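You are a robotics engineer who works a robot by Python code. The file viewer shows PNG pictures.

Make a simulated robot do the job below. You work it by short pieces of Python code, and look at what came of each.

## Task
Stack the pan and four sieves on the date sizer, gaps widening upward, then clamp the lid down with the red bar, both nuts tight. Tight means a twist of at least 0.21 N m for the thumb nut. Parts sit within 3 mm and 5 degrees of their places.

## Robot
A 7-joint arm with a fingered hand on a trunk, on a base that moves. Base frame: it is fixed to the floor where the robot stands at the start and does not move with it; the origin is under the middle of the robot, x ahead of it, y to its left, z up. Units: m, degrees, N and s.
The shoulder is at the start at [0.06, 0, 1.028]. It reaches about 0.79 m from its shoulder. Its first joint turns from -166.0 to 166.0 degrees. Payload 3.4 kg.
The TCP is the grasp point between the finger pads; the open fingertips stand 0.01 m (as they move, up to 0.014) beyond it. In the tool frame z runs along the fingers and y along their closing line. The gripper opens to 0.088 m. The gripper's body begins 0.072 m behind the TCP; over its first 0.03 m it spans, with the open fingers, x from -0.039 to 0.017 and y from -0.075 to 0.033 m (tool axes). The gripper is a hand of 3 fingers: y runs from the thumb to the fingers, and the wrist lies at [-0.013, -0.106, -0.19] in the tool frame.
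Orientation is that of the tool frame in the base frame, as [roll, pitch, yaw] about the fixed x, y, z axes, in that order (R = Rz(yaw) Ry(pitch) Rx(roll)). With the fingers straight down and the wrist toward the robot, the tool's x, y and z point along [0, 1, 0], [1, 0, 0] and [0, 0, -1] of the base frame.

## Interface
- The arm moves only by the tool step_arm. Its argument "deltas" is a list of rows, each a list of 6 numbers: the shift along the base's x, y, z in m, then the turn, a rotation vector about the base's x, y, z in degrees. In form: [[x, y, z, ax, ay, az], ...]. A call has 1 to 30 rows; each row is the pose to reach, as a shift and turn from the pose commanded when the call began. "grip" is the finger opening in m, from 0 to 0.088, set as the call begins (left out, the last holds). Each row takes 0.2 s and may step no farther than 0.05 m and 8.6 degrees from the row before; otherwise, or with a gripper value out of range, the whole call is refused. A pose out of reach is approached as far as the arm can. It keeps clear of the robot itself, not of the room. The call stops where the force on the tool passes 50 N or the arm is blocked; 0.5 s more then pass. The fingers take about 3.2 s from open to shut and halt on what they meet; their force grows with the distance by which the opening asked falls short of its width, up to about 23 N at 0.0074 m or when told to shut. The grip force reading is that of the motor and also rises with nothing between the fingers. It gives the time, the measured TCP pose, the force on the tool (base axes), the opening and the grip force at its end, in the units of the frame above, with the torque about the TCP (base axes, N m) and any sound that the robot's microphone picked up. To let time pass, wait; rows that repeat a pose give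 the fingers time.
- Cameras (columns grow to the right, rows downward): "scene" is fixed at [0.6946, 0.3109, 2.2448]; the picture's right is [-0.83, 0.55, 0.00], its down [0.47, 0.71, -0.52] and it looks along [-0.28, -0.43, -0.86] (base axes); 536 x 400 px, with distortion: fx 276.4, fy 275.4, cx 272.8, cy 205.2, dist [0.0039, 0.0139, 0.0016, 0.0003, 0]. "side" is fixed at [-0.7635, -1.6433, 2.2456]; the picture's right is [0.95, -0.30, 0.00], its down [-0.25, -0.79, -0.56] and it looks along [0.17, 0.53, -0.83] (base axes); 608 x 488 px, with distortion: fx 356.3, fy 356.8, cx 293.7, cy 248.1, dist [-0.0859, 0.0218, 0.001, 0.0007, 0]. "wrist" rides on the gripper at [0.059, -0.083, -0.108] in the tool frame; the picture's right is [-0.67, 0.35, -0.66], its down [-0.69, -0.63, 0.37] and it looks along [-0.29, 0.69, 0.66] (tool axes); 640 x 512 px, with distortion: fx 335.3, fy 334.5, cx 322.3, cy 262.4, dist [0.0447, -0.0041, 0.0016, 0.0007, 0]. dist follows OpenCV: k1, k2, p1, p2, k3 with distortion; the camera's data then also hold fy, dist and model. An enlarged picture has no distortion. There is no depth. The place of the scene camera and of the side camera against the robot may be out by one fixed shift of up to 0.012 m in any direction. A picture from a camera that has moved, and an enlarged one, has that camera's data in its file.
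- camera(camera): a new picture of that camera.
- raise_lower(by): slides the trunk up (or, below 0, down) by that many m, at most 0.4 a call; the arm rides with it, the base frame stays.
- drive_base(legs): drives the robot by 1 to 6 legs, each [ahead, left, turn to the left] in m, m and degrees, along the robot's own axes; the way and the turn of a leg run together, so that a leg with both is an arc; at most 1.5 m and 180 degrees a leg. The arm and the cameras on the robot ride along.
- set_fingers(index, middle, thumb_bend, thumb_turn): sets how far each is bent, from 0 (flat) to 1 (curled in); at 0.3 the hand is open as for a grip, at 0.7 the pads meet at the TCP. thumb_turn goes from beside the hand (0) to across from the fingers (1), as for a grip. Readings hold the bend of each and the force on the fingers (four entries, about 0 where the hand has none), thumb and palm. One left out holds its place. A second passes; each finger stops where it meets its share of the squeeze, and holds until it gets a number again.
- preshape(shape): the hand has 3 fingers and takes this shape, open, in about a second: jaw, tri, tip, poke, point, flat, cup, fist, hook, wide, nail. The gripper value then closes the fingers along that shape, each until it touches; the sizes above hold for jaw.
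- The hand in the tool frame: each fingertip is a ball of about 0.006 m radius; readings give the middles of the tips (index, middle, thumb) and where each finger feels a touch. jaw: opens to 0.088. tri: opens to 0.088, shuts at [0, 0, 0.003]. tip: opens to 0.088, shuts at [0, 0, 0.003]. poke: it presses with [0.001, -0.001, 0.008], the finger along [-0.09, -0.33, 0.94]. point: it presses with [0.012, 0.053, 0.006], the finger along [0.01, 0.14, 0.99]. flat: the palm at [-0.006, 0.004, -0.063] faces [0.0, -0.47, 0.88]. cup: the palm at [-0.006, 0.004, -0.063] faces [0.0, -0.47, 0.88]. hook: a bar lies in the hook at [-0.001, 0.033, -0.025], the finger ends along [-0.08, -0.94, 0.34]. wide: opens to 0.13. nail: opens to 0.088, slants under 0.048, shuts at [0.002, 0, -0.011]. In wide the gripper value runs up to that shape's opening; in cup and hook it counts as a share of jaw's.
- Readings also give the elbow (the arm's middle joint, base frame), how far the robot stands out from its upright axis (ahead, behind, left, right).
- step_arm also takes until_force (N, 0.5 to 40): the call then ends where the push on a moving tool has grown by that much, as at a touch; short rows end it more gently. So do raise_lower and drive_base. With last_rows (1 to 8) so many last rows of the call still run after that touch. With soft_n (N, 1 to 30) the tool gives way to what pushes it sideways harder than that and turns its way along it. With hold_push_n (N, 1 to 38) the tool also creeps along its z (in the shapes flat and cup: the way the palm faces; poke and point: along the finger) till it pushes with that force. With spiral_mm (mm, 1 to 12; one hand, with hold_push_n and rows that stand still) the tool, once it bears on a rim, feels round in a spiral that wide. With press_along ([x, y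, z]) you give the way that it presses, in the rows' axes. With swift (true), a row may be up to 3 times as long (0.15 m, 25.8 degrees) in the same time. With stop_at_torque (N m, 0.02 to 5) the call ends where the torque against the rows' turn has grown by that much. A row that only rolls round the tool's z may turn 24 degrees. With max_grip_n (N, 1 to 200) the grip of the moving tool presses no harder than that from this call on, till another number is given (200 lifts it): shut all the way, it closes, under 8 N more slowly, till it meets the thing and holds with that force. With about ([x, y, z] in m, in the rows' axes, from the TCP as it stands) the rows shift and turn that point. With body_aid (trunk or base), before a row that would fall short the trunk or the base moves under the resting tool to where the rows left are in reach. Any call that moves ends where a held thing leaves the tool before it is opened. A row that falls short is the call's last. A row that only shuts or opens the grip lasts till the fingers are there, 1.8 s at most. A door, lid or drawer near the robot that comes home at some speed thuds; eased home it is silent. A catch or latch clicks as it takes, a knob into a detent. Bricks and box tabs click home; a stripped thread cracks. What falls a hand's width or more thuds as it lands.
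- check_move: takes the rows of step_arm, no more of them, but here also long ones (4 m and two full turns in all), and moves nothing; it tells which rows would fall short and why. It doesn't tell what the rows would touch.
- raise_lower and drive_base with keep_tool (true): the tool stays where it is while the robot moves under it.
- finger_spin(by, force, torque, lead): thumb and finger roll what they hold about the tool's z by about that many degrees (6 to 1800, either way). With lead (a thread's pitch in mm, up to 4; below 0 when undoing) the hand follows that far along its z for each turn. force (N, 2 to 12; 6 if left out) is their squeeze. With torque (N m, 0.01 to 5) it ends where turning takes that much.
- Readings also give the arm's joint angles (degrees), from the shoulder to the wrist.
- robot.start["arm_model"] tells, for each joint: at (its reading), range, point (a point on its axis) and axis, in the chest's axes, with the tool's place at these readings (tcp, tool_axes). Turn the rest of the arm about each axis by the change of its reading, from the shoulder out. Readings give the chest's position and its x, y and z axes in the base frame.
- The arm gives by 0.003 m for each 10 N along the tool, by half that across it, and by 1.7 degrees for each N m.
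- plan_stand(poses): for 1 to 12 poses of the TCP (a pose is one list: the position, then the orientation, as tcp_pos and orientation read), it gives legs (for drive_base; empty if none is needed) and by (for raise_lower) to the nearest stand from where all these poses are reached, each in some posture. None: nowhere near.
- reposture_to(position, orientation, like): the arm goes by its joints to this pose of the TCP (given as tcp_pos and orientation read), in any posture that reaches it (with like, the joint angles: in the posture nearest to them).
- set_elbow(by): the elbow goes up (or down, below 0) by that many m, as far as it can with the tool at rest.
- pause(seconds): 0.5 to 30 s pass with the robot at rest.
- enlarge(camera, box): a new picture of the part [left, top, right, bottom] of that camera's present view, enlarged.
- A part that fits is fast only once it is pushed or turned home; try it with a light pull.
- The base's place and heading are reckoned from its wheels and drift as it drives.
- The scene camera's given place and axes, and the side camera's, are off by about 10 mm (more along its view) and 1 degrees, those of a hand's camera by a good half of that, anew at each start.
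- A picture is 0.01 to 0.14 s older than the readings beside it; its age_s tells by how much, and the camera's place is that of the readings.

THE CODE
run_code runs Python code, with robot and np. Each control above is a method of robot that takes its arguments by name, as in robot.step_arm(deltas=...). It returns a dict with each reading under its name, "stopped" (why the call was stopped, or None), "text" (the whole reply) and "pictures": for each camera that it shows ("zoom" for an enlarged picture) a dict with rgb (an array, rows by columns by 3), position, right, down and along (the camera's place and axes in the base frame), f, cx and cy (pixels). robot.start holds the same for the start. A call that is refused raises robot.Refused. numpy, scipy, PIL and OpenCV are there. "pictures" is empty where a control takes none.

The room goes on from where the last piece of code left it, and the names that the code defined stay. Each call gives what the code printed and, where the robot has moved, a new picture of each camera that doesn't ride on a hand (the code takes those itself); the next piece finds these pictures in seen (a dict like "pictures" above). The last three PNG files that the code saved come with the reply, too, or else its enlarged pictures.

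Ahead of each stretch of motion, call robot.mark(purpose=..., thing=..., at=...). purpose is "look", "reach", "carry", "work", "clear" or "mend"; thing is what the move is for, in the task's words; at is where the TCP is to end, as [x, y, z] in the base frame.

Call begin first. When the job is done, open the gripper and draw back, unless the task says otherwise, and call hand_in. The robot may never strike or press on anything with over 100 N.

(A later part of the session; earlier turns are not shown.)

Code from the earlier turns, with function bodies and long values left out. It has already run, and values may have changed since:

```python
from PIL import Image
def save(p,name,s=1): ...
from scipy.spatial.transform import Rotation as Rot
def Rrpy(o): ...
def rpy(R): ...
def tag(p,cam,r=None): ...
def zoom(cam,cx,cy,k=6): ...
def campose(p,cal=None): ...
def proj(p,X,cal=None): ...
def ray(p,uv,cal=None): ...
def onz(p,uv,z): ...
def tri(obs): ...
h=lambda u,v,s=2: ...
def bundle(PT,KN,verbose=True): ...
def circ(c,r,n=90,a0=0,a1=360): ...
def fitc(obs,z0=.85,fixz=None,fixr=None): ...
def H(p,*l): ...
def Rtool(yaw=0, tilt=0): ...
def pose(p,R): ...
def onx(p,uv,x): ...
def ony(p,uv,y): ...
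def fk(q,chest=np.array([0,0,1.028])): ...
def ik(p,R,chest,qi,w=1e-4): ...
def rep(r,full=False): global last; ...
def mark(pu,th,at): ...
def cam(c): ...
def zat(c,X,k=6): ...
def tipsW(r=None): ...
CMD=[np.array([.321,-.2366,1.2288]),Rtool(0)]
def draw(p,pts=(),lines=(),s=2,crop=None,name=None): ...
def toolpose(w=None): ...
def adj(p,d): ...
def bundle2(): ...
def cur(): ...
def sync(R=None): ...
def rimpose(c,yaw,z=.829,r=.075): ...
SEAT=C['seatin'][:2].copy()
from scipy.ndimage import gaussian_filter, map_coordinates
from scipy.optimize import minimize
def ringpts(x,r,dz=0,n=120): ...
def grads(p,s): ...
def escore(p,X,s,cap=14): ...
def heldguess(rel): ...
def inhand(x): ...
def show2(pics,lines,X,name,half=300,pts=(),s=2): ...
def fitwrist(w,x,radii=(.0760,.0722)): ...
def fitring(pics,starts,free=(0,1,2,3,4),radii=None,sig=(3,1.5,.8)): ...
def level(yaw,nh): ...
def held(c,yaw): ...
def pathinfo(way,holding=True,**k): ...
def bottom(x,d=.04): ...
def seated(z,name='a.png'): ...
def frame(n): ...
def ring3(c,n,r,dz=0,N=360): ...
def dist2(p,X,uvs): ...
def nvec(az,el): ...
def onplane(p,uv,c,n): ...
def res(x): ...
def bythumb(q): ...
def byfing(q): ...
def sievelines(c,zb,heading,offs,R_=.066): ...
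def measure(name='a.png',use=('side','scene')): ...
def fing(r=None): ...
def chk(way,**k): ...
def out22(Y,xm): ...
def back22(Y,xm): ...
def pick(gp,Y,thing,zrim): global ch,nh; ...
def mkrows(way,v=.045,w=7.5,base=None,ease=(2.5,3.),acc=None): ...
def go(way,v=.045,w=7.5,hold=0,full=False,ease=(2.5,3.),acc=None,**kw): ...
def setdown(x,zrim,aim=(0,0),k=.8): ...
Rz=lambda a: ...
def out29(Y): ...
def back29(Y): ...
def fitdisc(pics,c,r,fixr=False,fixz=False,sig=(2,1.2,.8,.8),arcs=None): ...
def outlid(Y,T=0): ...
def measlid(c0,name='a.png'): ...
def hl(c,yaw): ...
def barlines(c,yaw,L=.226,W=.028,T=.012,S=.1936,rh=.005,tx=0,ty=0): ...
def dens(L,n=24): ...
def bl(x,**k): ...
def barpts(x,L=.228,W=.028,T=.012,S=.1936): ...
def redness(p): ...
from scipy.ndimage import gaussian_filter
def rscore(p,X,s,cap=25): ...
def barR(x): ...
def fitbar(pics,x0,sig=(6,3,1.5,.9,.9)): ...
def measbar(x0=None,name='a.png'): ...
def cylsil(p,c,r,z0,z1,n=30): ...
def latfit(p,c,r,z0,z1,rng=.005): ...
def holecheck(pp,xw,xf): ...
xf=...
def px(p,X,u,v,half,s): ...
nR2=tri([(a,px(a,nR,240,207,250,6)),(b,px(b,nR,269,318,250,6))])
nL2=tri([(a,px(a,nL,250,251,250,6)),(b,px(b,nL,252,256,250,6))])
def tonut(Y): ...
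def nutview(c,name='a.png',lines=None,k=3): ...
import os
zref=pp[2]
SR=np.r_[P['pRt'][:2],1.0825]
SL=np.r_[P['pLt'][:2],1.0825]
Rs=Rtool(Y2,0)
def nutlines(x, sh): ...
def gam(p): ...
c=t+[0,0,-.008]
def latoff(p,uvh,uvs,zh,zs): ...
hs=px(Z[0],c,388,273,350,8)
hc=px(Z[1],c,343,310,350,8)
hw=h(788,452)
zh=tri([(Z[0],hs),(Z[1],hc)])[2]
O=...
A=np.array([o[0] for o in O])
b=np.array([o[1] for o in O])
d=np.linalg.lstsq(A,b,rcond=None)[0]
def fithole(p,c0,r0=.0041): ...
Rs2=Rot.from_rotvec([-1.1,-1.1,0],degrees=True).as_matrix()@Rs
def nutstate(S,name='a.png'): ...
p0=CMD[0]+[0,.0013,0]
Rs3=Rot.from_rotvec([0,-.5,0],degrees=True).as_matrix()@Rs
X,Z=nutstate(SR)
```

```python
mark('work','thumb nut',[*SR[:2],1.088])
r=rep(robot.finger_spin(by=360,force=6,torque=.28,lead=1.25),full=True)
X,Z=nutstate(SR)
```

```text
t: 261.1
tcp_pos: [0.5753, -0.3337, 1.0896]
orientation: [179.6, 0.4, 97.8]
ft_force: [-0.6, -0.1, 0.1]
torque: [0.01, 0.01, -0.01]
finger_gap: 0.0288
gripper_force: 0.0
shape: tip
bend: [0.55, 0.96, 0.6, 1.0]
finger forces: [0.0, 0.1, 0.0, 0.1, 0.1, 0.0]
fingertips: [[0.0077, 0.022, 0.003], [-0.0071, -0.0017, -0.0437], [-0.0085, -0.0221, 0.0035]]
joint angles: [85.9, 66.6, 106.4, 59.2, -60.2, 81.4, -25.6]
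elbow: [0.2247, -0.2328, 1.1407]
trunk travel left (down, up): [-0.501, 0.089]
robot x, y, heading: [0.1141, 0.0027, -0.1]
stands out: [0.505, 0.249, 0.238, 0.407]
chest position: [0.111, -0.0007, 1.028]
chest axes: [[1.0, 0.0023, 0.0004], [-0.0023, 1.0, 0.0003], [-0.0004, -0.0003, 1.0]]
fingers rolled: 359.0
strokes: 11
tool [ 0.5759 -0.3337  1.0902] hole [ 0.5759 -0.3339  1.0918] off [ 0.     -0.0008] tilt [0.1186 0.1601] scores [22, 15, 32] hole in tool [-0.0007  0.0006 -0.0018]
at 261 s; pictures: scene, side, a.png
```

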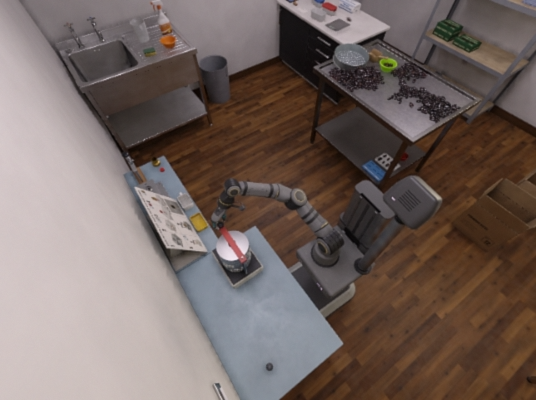

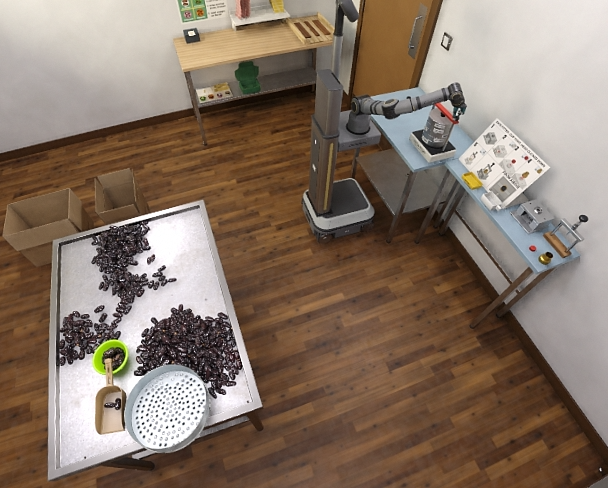

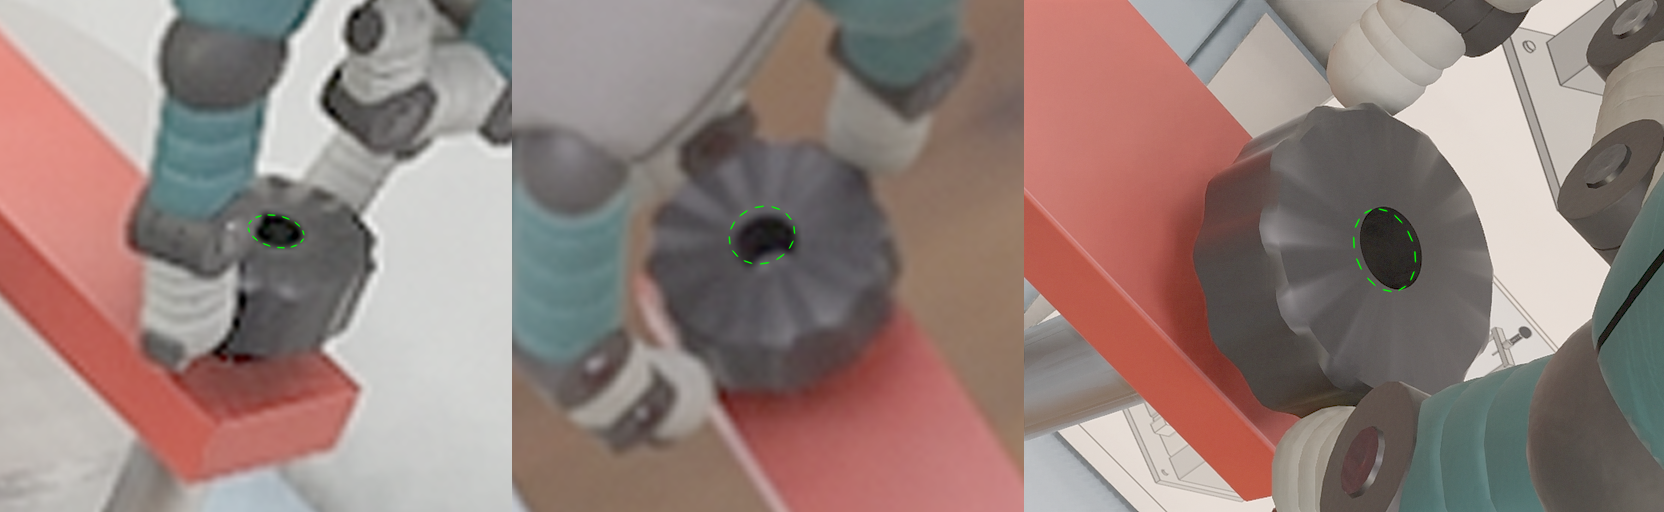

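```python
r=rep(robot.finger_spin(by=900,force=6,torque=.28,lead=1.25),full=True)
X,Z=nutstate(SR)
```

```text
t: 343.6
tcp_pos: [0.5833, -0.3434, 1.0881]
orientation: [179.8, -2.2, -24.7]
ft_force: [-0.1, 0.2, 0.0]
mean force: [2.53, -2.2, 0.3]
torque: [0.01, 0.01, -0.02]
finger_gap: 0.0418
gripper_force: 0.2
shape: tip
bend: [0.51, 0.93, 0.5, 1.0]
finger forces: [0.1, 0.0, 0.1, 0.0, 0.1, 0.0]
fingertips: [[0.0001, 0.0262, 0.0027], [-0.0073, -0.0029, -0.0399], [0.0002, -0.0269, 0.0024]]
joint angles: [38.2, 41.4, 22.1, 42.7, -52.0, 95.5, 87.9]
elbow: [0.3348, -0.1134, 1.2033]
trunk travel left (down, up): [-0.501, 0.089]
robot x, y, heading: [0.114, 0.0027, -0.1]
stands out: [0.583, 0.249, 0.238, 0.388]
chest position: [0.1129, -0.0011, 1.0272]
chest axes: [[1.0, 0.0023, 0.0001], [-0.0023, 1.0, 0.0], [-0.0001, 0.0, 1.0]]
fingers rolled: 880.0
strokes: 27
tool [ 0.5832 -0.3436  1.0869] hole [ 0.5755 -0.3345  1.0886] off [-0.0003 -0.0013] tilt [ 0.407  -0.1237] scores [18, -16, 31] hole in tool [-0.01   -0.0052 -0.0018]
at 344 s; pictures: scene, side, a.png
```

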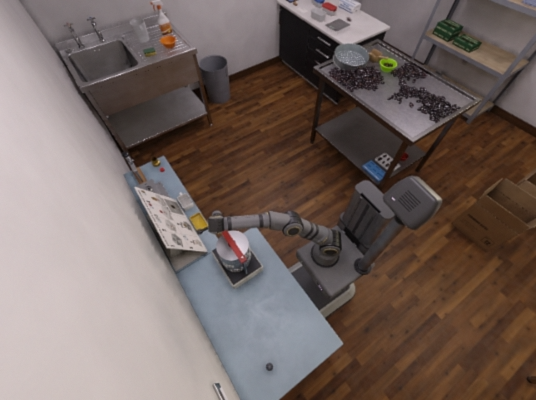

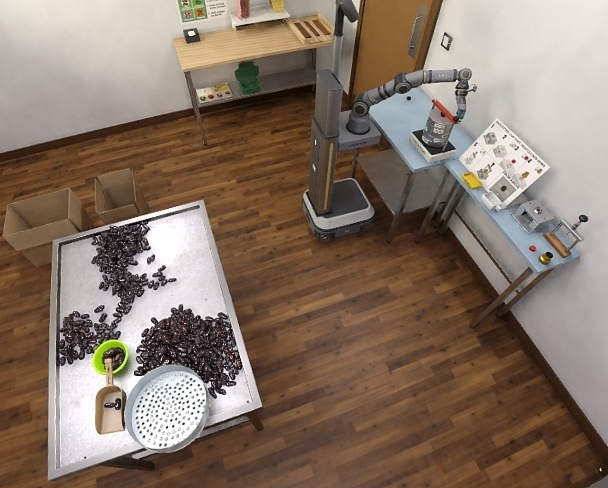

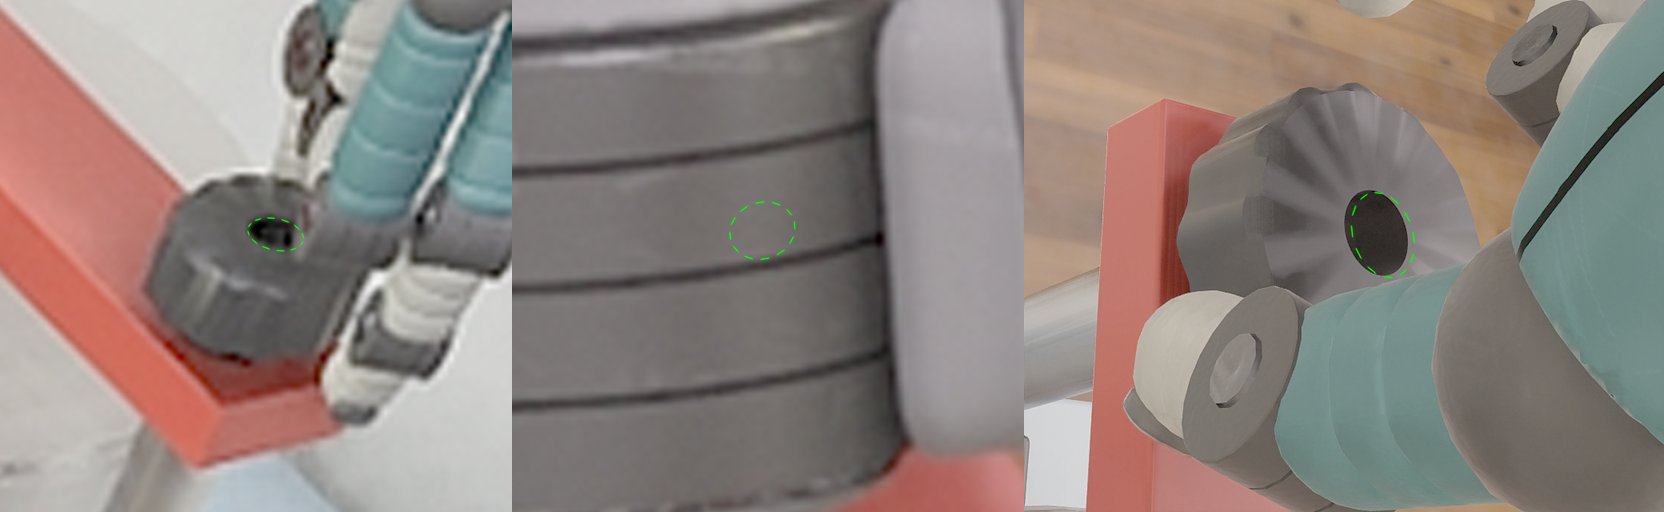

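```python
print({k:v for k,v in r.items() if k not in('text','pictures')}.keys(), r['stopped'])
c=np.r_[SEAT,1.04]; pp=[zat('side',[c],5),zat('scene',[c],5),cam('wrist')]
xf2,s2=fitbar(pp[:2],xf,sig=(3,1.5,.9,.9)); print(xf,xf2,s2)
show2(pp[:2],bl(xf)+[circ(np.r_[SEAT+[.0003,.001],1.0326],.076)],c,'a.png',half=450,s=3,pts=[SL,SR])
draw(pp[2],[SL,SR],bl(xf),name='b.png');
```

```text
dict_keys(['stopped', 't', 'tcp_pos', 'orientation', 'ft_force', 'mean force', 'torque', 'finger_gap', 'gripper_force', 'shape', 'bend', 'finger forces', 'fingertips', 'joint angles', 'elbow', 'trunk travel left (down, up)', 'robot x, y, heading', 'stands out', 'chest position', 'chest axes', 'fingers rolled', 'strokes']) None
[ 0.5729 -0.2363  1.0704 -0.073   2.11    2.0702] [ 0.5732 -0.2365  1.0706 -0.3373  2.4129  1.6173] 0.505
at 344 s; pictures: a.png, b.png
```

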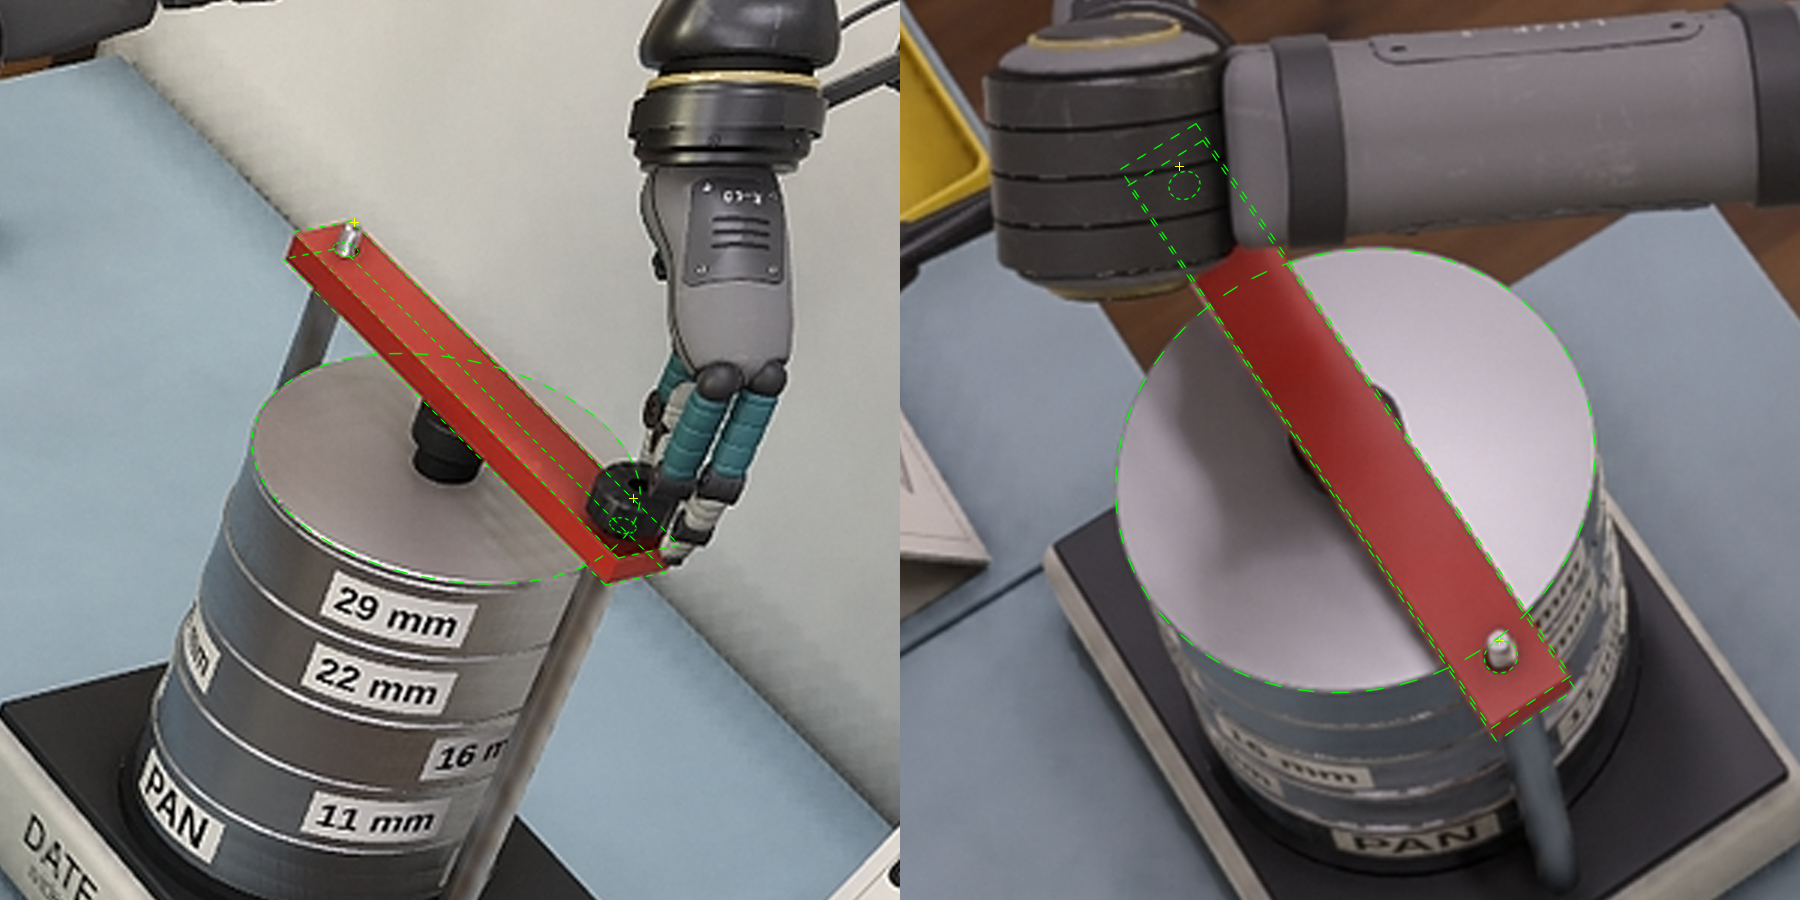

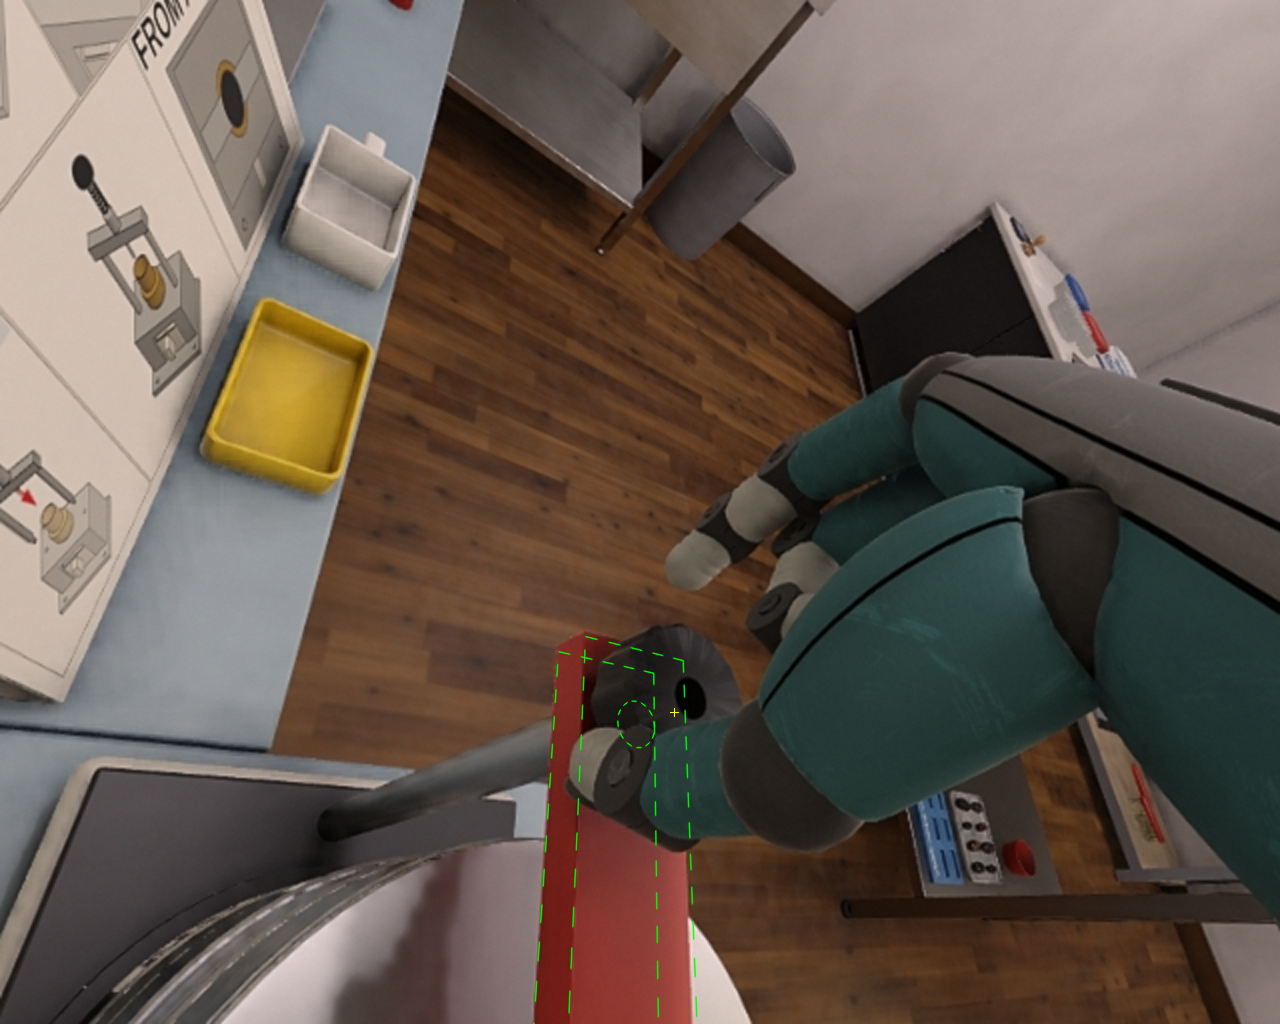

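```python
p1=sync(); R1=CMD[1].copy(); Y=0; Rn=Rtool(Y,0)
way=[(p1+[0,0,.03],R1),([.625,-.23,1.145],Rtool(-85,0)),([.675,.03,1.08],Rtool(-35,0)),([.689,.24,.94],Rtool(-3,0)),([*nL2[:2],.87],Rn),([*nL2[:2],.838],Rn)]
pathinfo(way+[([*nL2[:2],.815],Rn)],holding=False)
assert chk(way)
mark('reach','thumb nut',[*nL2[:2],.815])
r=go(way,ease=(2.5,5),grip=.052); fing()
print(toolpose()[0],CMD[0]); pp=nutview(nL2)
```

```text
tcp | load-post, hand-post, wrist-shoulder
[[ 0.583 -0.344  1.087  9.    -0.022  0.554]
 [ 0.583 -0.344  1.105  9.    -0.009  0.563]
 [ 0.588 -0.331  1.13   9.     0.015  0.57 ]
 [ 0.599 -0.304  1.138  9.     0.032  0.563]
 [ 0.61  -0.276  1.142  9.     0.054  0.555]
 [ 0.62  -0.247  1.145  9.     0.08   0.547]
 [ 0.629 -0.215  1.145  9.     0.079  0.538]
 [ 0.638 -0.18   1.141  9.     0.064  0.527]
 [ 0.646 -0.143  1.134  9.     0.058  0.516]
 [ 0.654 -0.105  1.124  9.     0.065  0.505]
 [ 0.662 -0.065  1.113  9.     0.087  0.496]
 [ 0.668 -0.024  1.099  9.     0.117  0.488]
 [ 0.674  0.018  1.085  9.     0.152  0.482]
 [ 0.678  0.059  1.068  9.     0.183  0.478]
 [ 0.681  0.099  1.049  9.     0.215  0.475]
 [ 0.684  0.138  1.028  9.     0.243  0.474]
 [ 0.686  0.175  1.003  9.     0.267  0.476]
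 [ 0.688  0.21   0.974  9.     0.292  0.478]
 [ 0.689  0.239  0.941  9.     0.308  0.482]
 [ 0.69   0.262  0.903  9.     0.324  0.485]
 [ 0.69   0.27   0.86   9.     0.33   0.485]
 [ 0.69   0.27   0.83   9.     0.33   0.485]
 [ 0.69   0.27   0.815  9.     0.33   0.485]]
min [ 9.     -0.0225  0.4743]
22 rows: every row is in reach
22 rows: every row is in reach
t 349.2 stop None p [0.6898, 0.2716, 0.838] o [180.0, 0.5, 89.5] F [-0.1, 0.6, 0.1] T [-0.03, 0.01, 0.01] gap 0.05 gf 0.1 q [-8.6, 53.0, 35.9, 78.4, -76.8, 43.2, 79.6] {}
tips [[-0.0002, 0.0319, 0.0032], [-0.0073, -0.0029, -0.0399], [0.0001, -0.0334, 0.0017]] f [0.1, 0.0, 0.1, 0.0, 0.1, 0.0] touch None
[0.691  0.2702 0.8374] [0.6899 0.2704 0.838 ]
at 349 s; pictures: scene, side, a.png
```

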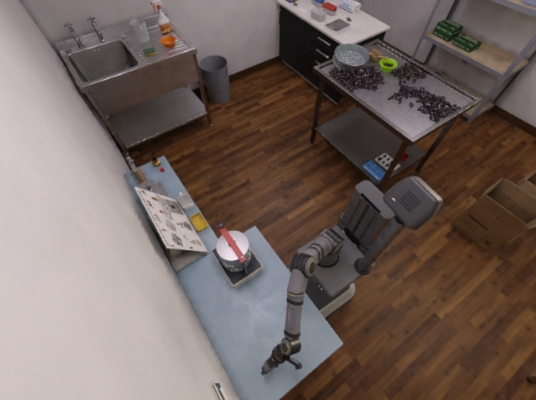

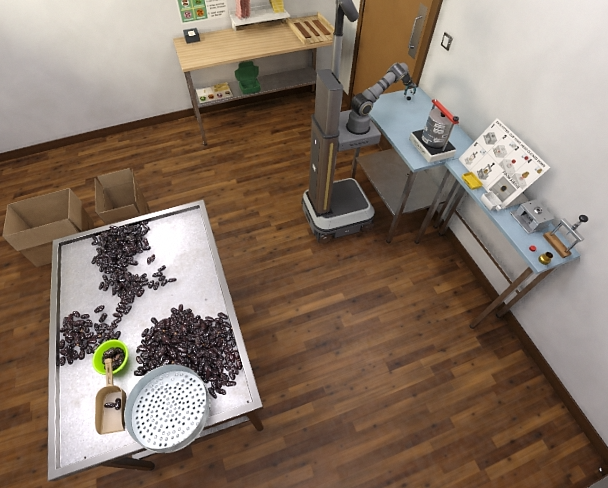

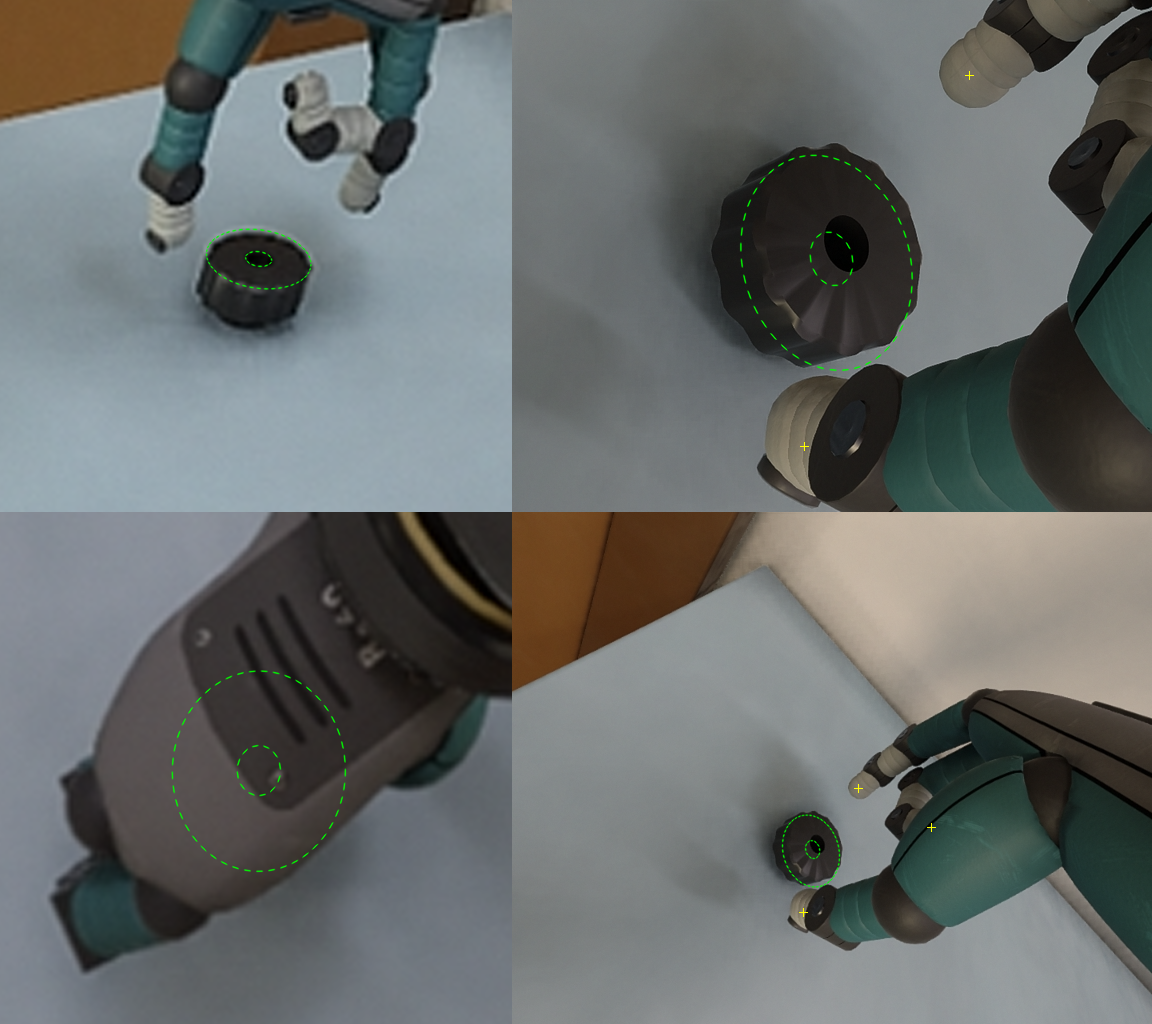

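```python
t=toolpose(pp[3])[0]; hh=onz(pp[2],(846-512,243),.8187); print(hh,hh-t,fithole(gam(pp[2]),hh))
g=CMD[0]+np.r_[(hh-t)[:2],0]+[0,0,.816-t[2]]
r=go([(g,Rn)],v=.008,ease=(1,2.5),grip=.042); fing(); t=toolpose()[0]; print(t)
pp=nutview(hh); f=fithole(gam(pp[2]),hh); print(f, f[0]-t)
```

```text
[0.6932 0.2696 0.8187] [ 0.0022 -0.0007 -0.0187] (array([0.6933, 0.2695, 0.8187]), array([0.2523, 0.2737]), np.float64(0.004304810966439705))
t 350.5 stop None p [0.692, 0.2703, 0.8169] o [180.0, 0.4, 89.5] F [0.4, 1.3, 0.2] T [0.03, 0.01, -0.01] gap 0.0418 gf 0.0 q [-9.6, 55.2, 34.0, 78.0, -78.7, 41.4, 81.8] {}
tips [[0.0002, 0.0271, 0.003], [-0.0084, -0.0028, -0.0399], [-0.0003, -0.0273, 0.0022]] f [0.1, 0.0, 0.1, 0.1, 0.0, 0.1] touch None
[0.6922 0.27   0.816 ]
(array([0.6926, 0.2708, 0.8174]), array([-0.1937,  0.3551]), np.float64(0.004299318629268731)) [0.0004 0.0008 0.0015]
at 351 s; pictures: scene, side, a.png
```

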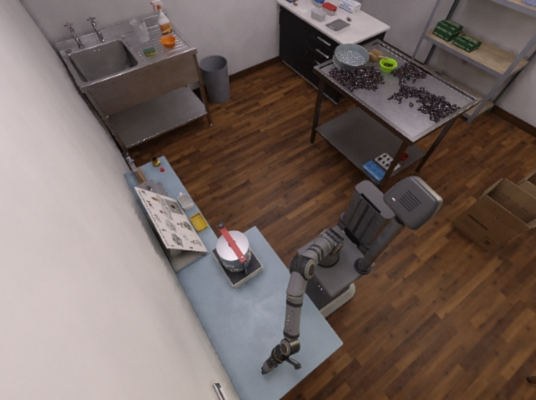

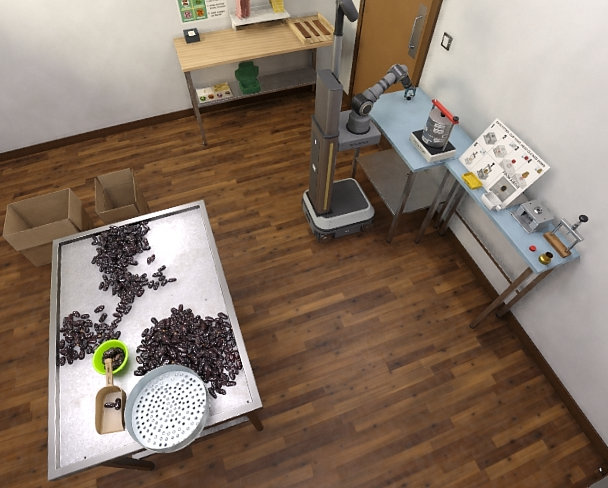

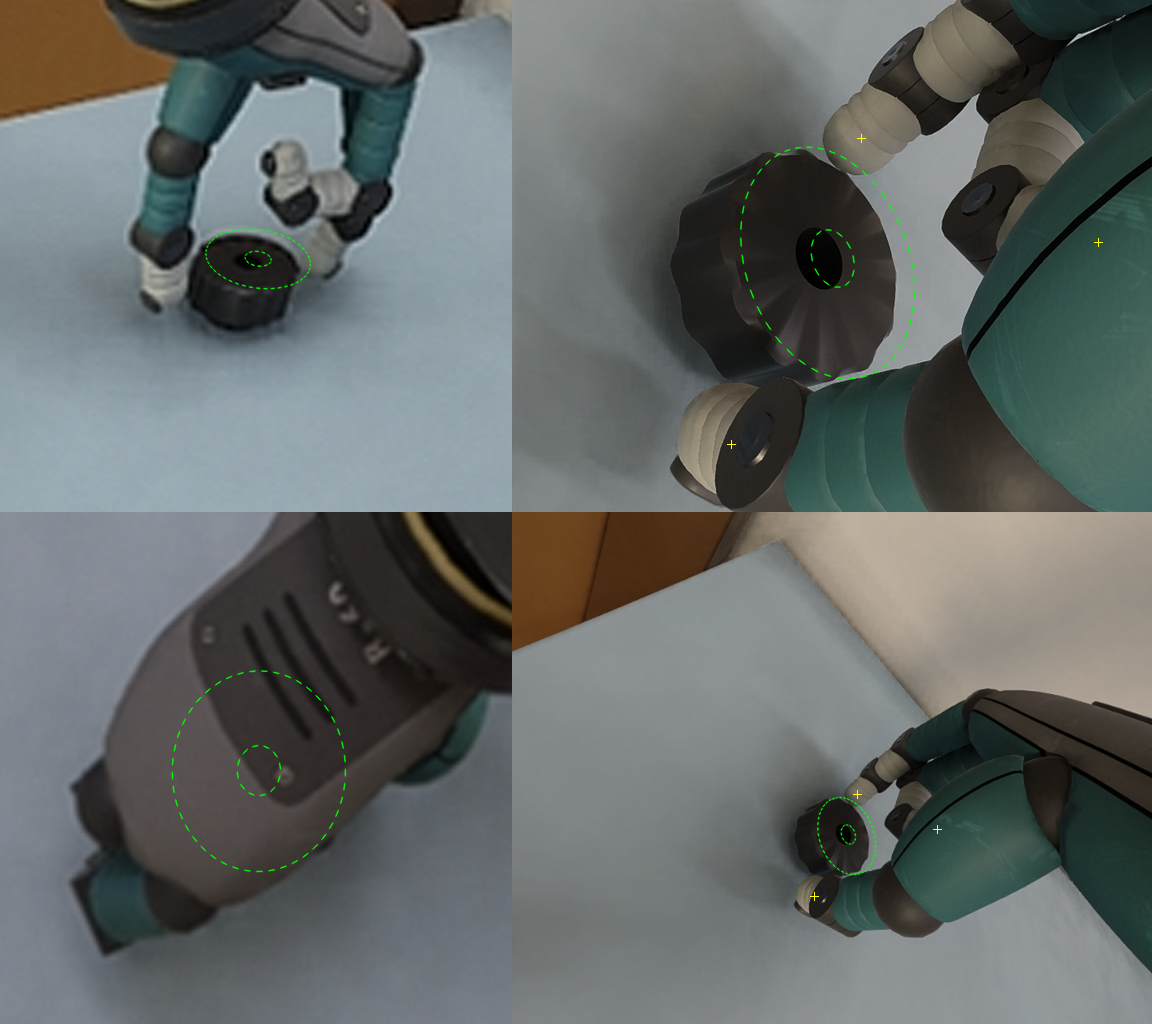

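```python
r=go([(CMD[0]+[-.0004,.0007,-.0014],Rn)],grip=.018,max_grip_n=8,hold=2); fing()
if r['finger forces'][0]>3:
    mark('carry','thumb nut',[*SL[:2],1.091])
    r=go([(CMD[0]+[0,-.002,.03],Rn)],v=.012,ease=(3,2)); fing()
t,Rt=toolpose(); print(t); pp=nutview(t+[0,0,.003]); f=fithole(gam(pp[2]),t+[0,0,.003]); print(f,(f[0]-t)@Rt)
```

```text
t 351.7 stop None p [0.6912, 0.27, 0.8157] o [180.0, 0.5, 89.5] F [0.5, 0.5, -0.2] T [-0.01, -0.01, -0.04] gap 0.0304 gf 8.4 q [-9.9, 55.4, 33.8, 77.8, -78.9, 41.3, 82.1] {}
tips [[0.0011, 0.0192, 0.0034], [-0.0072, -0.0031, -0.0446], [-0.0005, -0.0188, 0.0019]] f [6.5, 0.0, 0.0, 0.0, 6.4, 0.1] touch [[0.0014, 0.0163, 0.0034], None, [-0.0005, -0.0148, 0.0022]]
t 353.3 stop None p [0.6927, 0.2682, 0.8458] o [180.0, 0.4, 89.5] F [0.2, 0.7, -1.8] T [-0.01, 0.0, -0.03] gap 0.0301 gf 7.5 q [-8.3, 52.0, 35.8, 78.2, -75.1, 43.2, 78.0] {}
tips [[0.0011, 0.0192, 0.0034], [-0.0076, -0.0017, -0.0486], [0.0001, -0.0197, 0.0025]] f [6.3, 0.0, 0.0, 0.1, 6.4, 0.0] touch [[0.0007, 0.0164, 0.0038], None, [-0.0012, -0.0154, 0.0019]]
[0.6929 0.2676 0.8447]
(array([0.6939, 0.2687, 0.8478]), array([-0.01 ,  0.616]), np.float64(0.004326086483236961)) [ 0.0011  0.0009 -0.0031]
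at 353 s; pictures: scene, side, a.png
```

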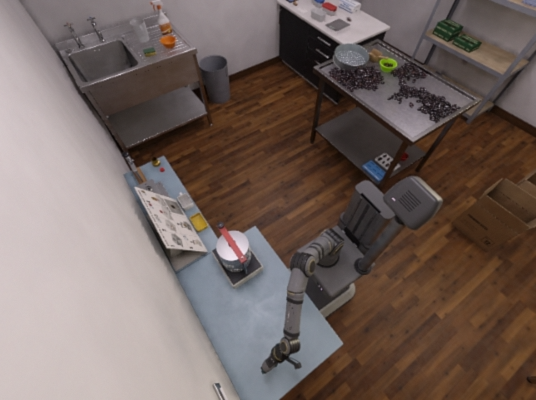

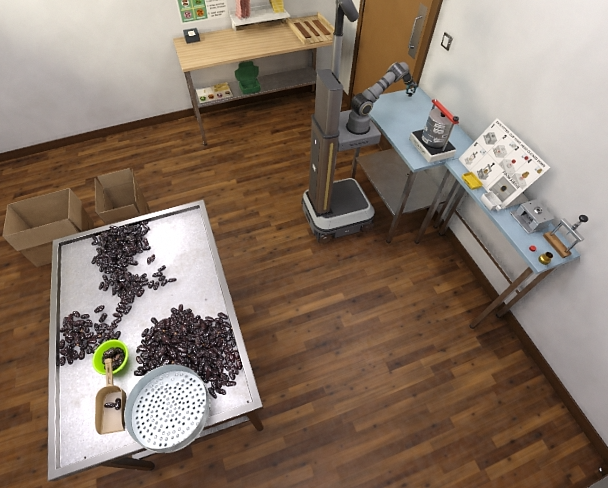

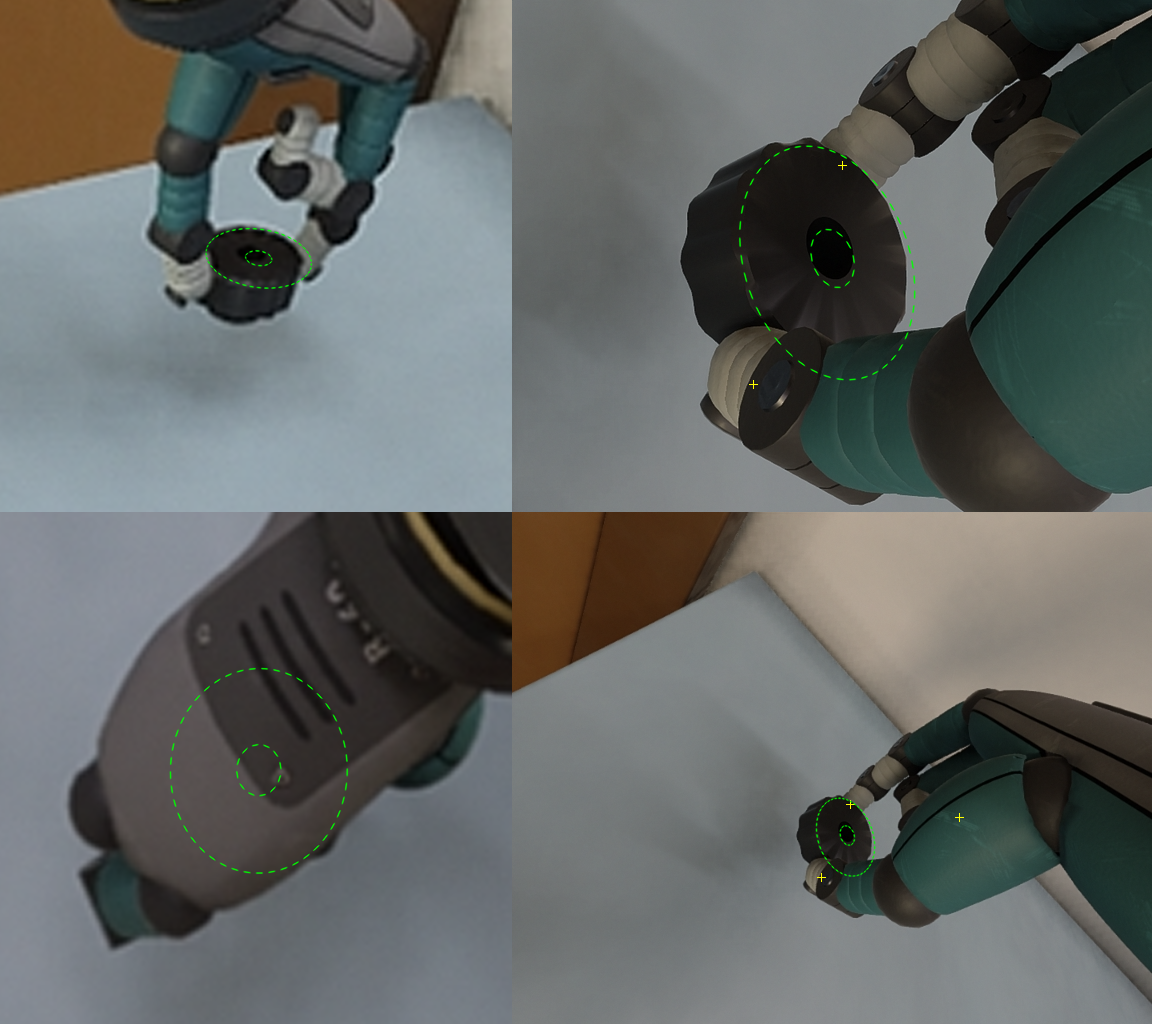

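```python
sync(Rn); Rs=Rtool(15,0)
way=[([.675,.22,.95],Rtool(2,0)),([.625,.05,1.10],Rtool(8,0)),([.58,-.10,1.135],Rtool(14,0)),([SL[0]+.001,SL[1]+.001,1.122],Rs),([SL[0]+.0007,SL[1]-.0008,1.106],Rs)]
assert chk(way)
r=go(way,ease=(3,5),acc=.012); fing(); print(CMD[0])
X,Z=nutstate(SL)
t,Rt=toolpose(); pp=nutview(t+[0,0,-.008],'b.png',lines=[circ(X,.004,24),circ(SL,.003,24),circ(np.r_[SL[:2],1.0704],.004,24)])
```

```text
15 rows: every row is in reach
t 358.0 stop None p [0.5679, -0.1397, 1.1057] o [-180.0, -0.1, 104.6] F [0.0, -0.3, 0.5] T [-0.02, 0.0, 0.03] gap 0.0301 gf 8.0 q [107.3, 34.6, 104.0, 94.7, -21.3, 58.9, -20.6] {}
tips [[0.0011, 0.0192, 0.0034], [-0.0076, -0.0017, -0.0486], [0.0001, -0.0197, 0.0025]] f [6.4, 0.0, 0.0, 0.0, 6.3, 0.0] touch [[0.0012, 0.0162, 0.0027], None, [0.0, -0.0147, 0.0022]]
[ 0.5694 -0.1405  1.106 ]
tool [ 0.5678 -0.1393  1.1068] hole [ 0.5673 -0.1391  1.1103] off [-0.0014  0.0006] tilt [0.2405 0.4558] scores [23, 15, 34] hole in tool [ 0.0013  0.0006 -0.0035]
at 358 s; pictures: scene, side, a.png, b.png
```

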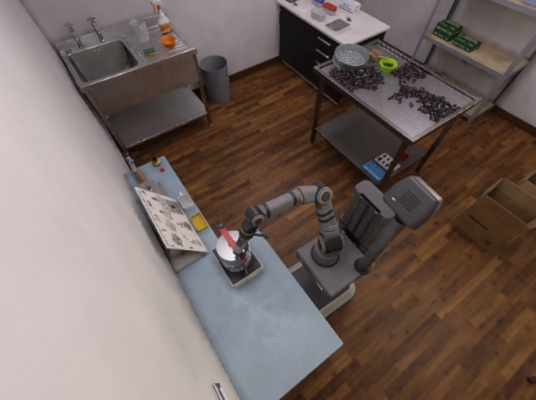

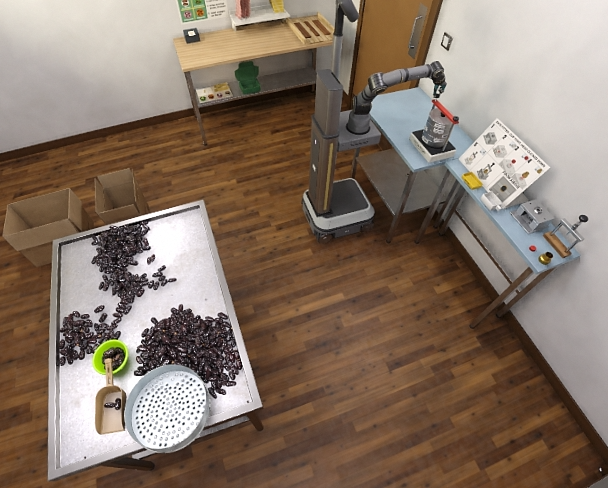

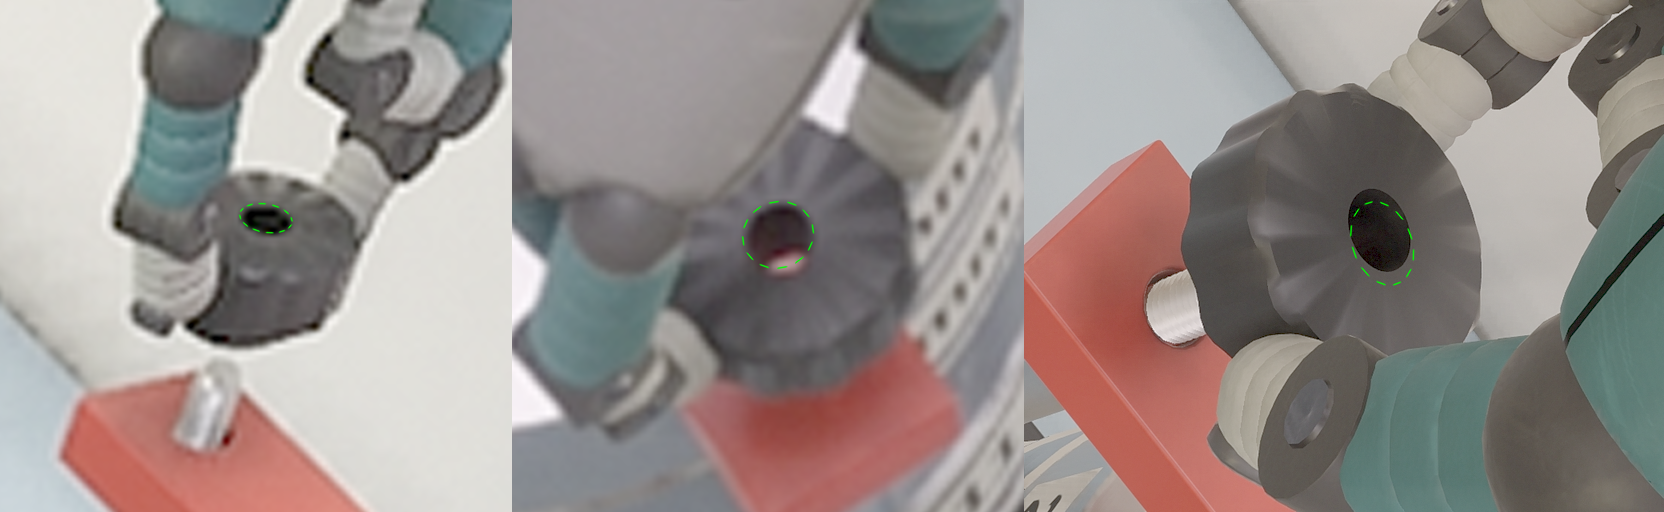

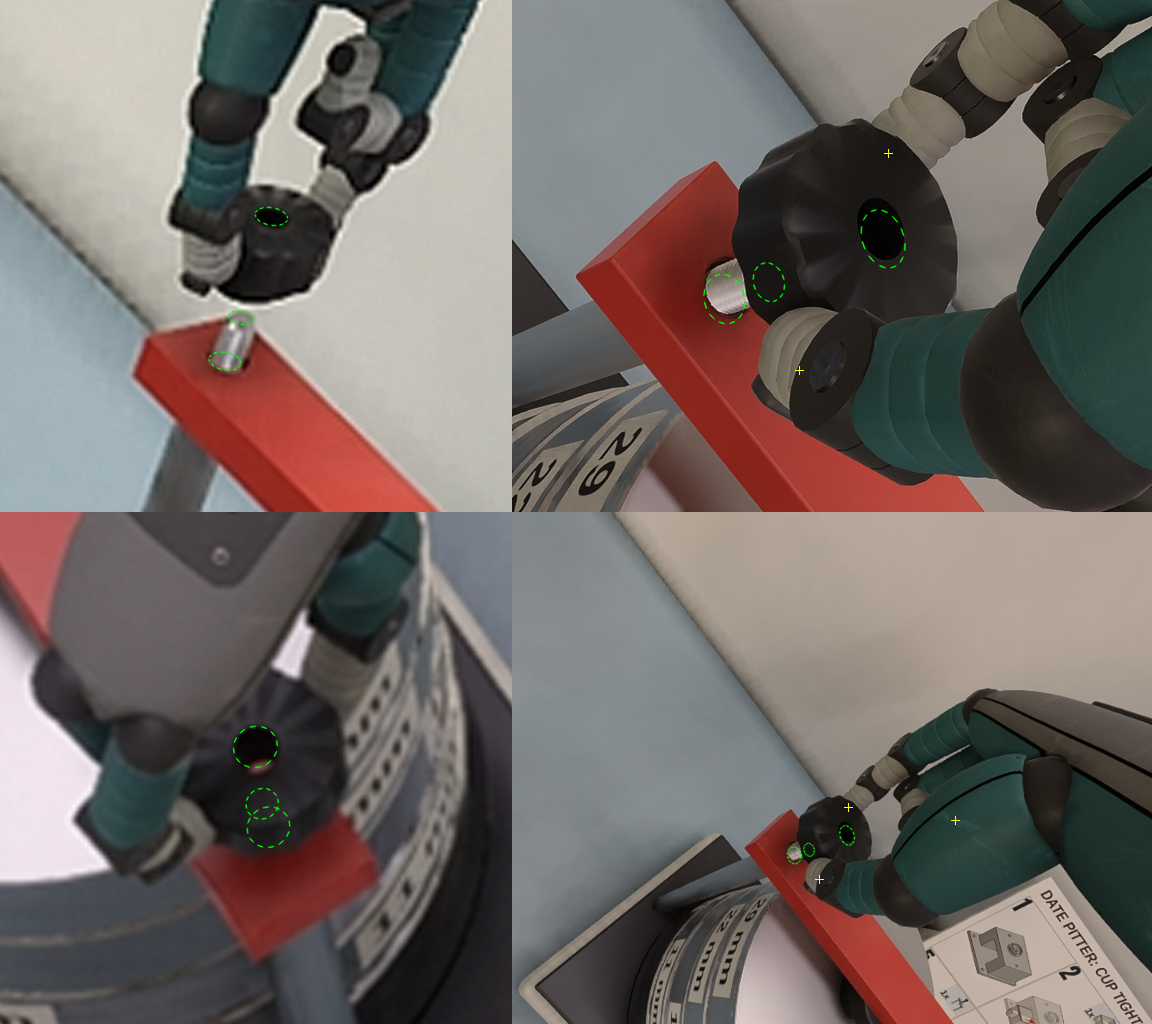

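```python
p0=CMD[0]+[.0011,-.0007,0]
r=go([(p0+[0,0,-.003],Rs),(p0+[0,0,-.0185],Rs)],v=.0018,ease=(1,2),until_force=2.8); fing()
X,Z=nutstate(SL)
```

```text
t 360.9 stop stopped in row 11: the force on the tool changed by as much as was asked; the commanded pose now lies on the row's line, as far along as the tool got p [0.5709, -0.14, 1.0909] o [-180.0, -0.1, 104.5] F [0.0, -1.3, 1.5] T [-0.04, -0.02, -0.02] gap 0.0302 gf 8.4 q [107.1, 35.1, 102.7, 97.3, -21.9, 56.1, -20.7] {}
tips [[0.0001, 0.0192, 0.0027], [-0.0076, -0.0017, -0.0486], [0.0001, -0.0197, 0.0025]] f [6.3, 0.0, 0.1, 0.0, 6.7, 0.0] touch [[0.0012, 0.0158, 0.0036], None, [-0.0012, -0.0163, 0.0022]]
tool [ 0.5704 -0.1401  1.09  ] hole [ 0.5695 -0.1395  1.0934] off [0.0008 0.0001] tilt [-0.2364  0.4274] scores [22, 12, 32] hole in tool [ 0.0009 -0.0001 -0.0036]
at 361 s; pictures: scene, side, a.png
```

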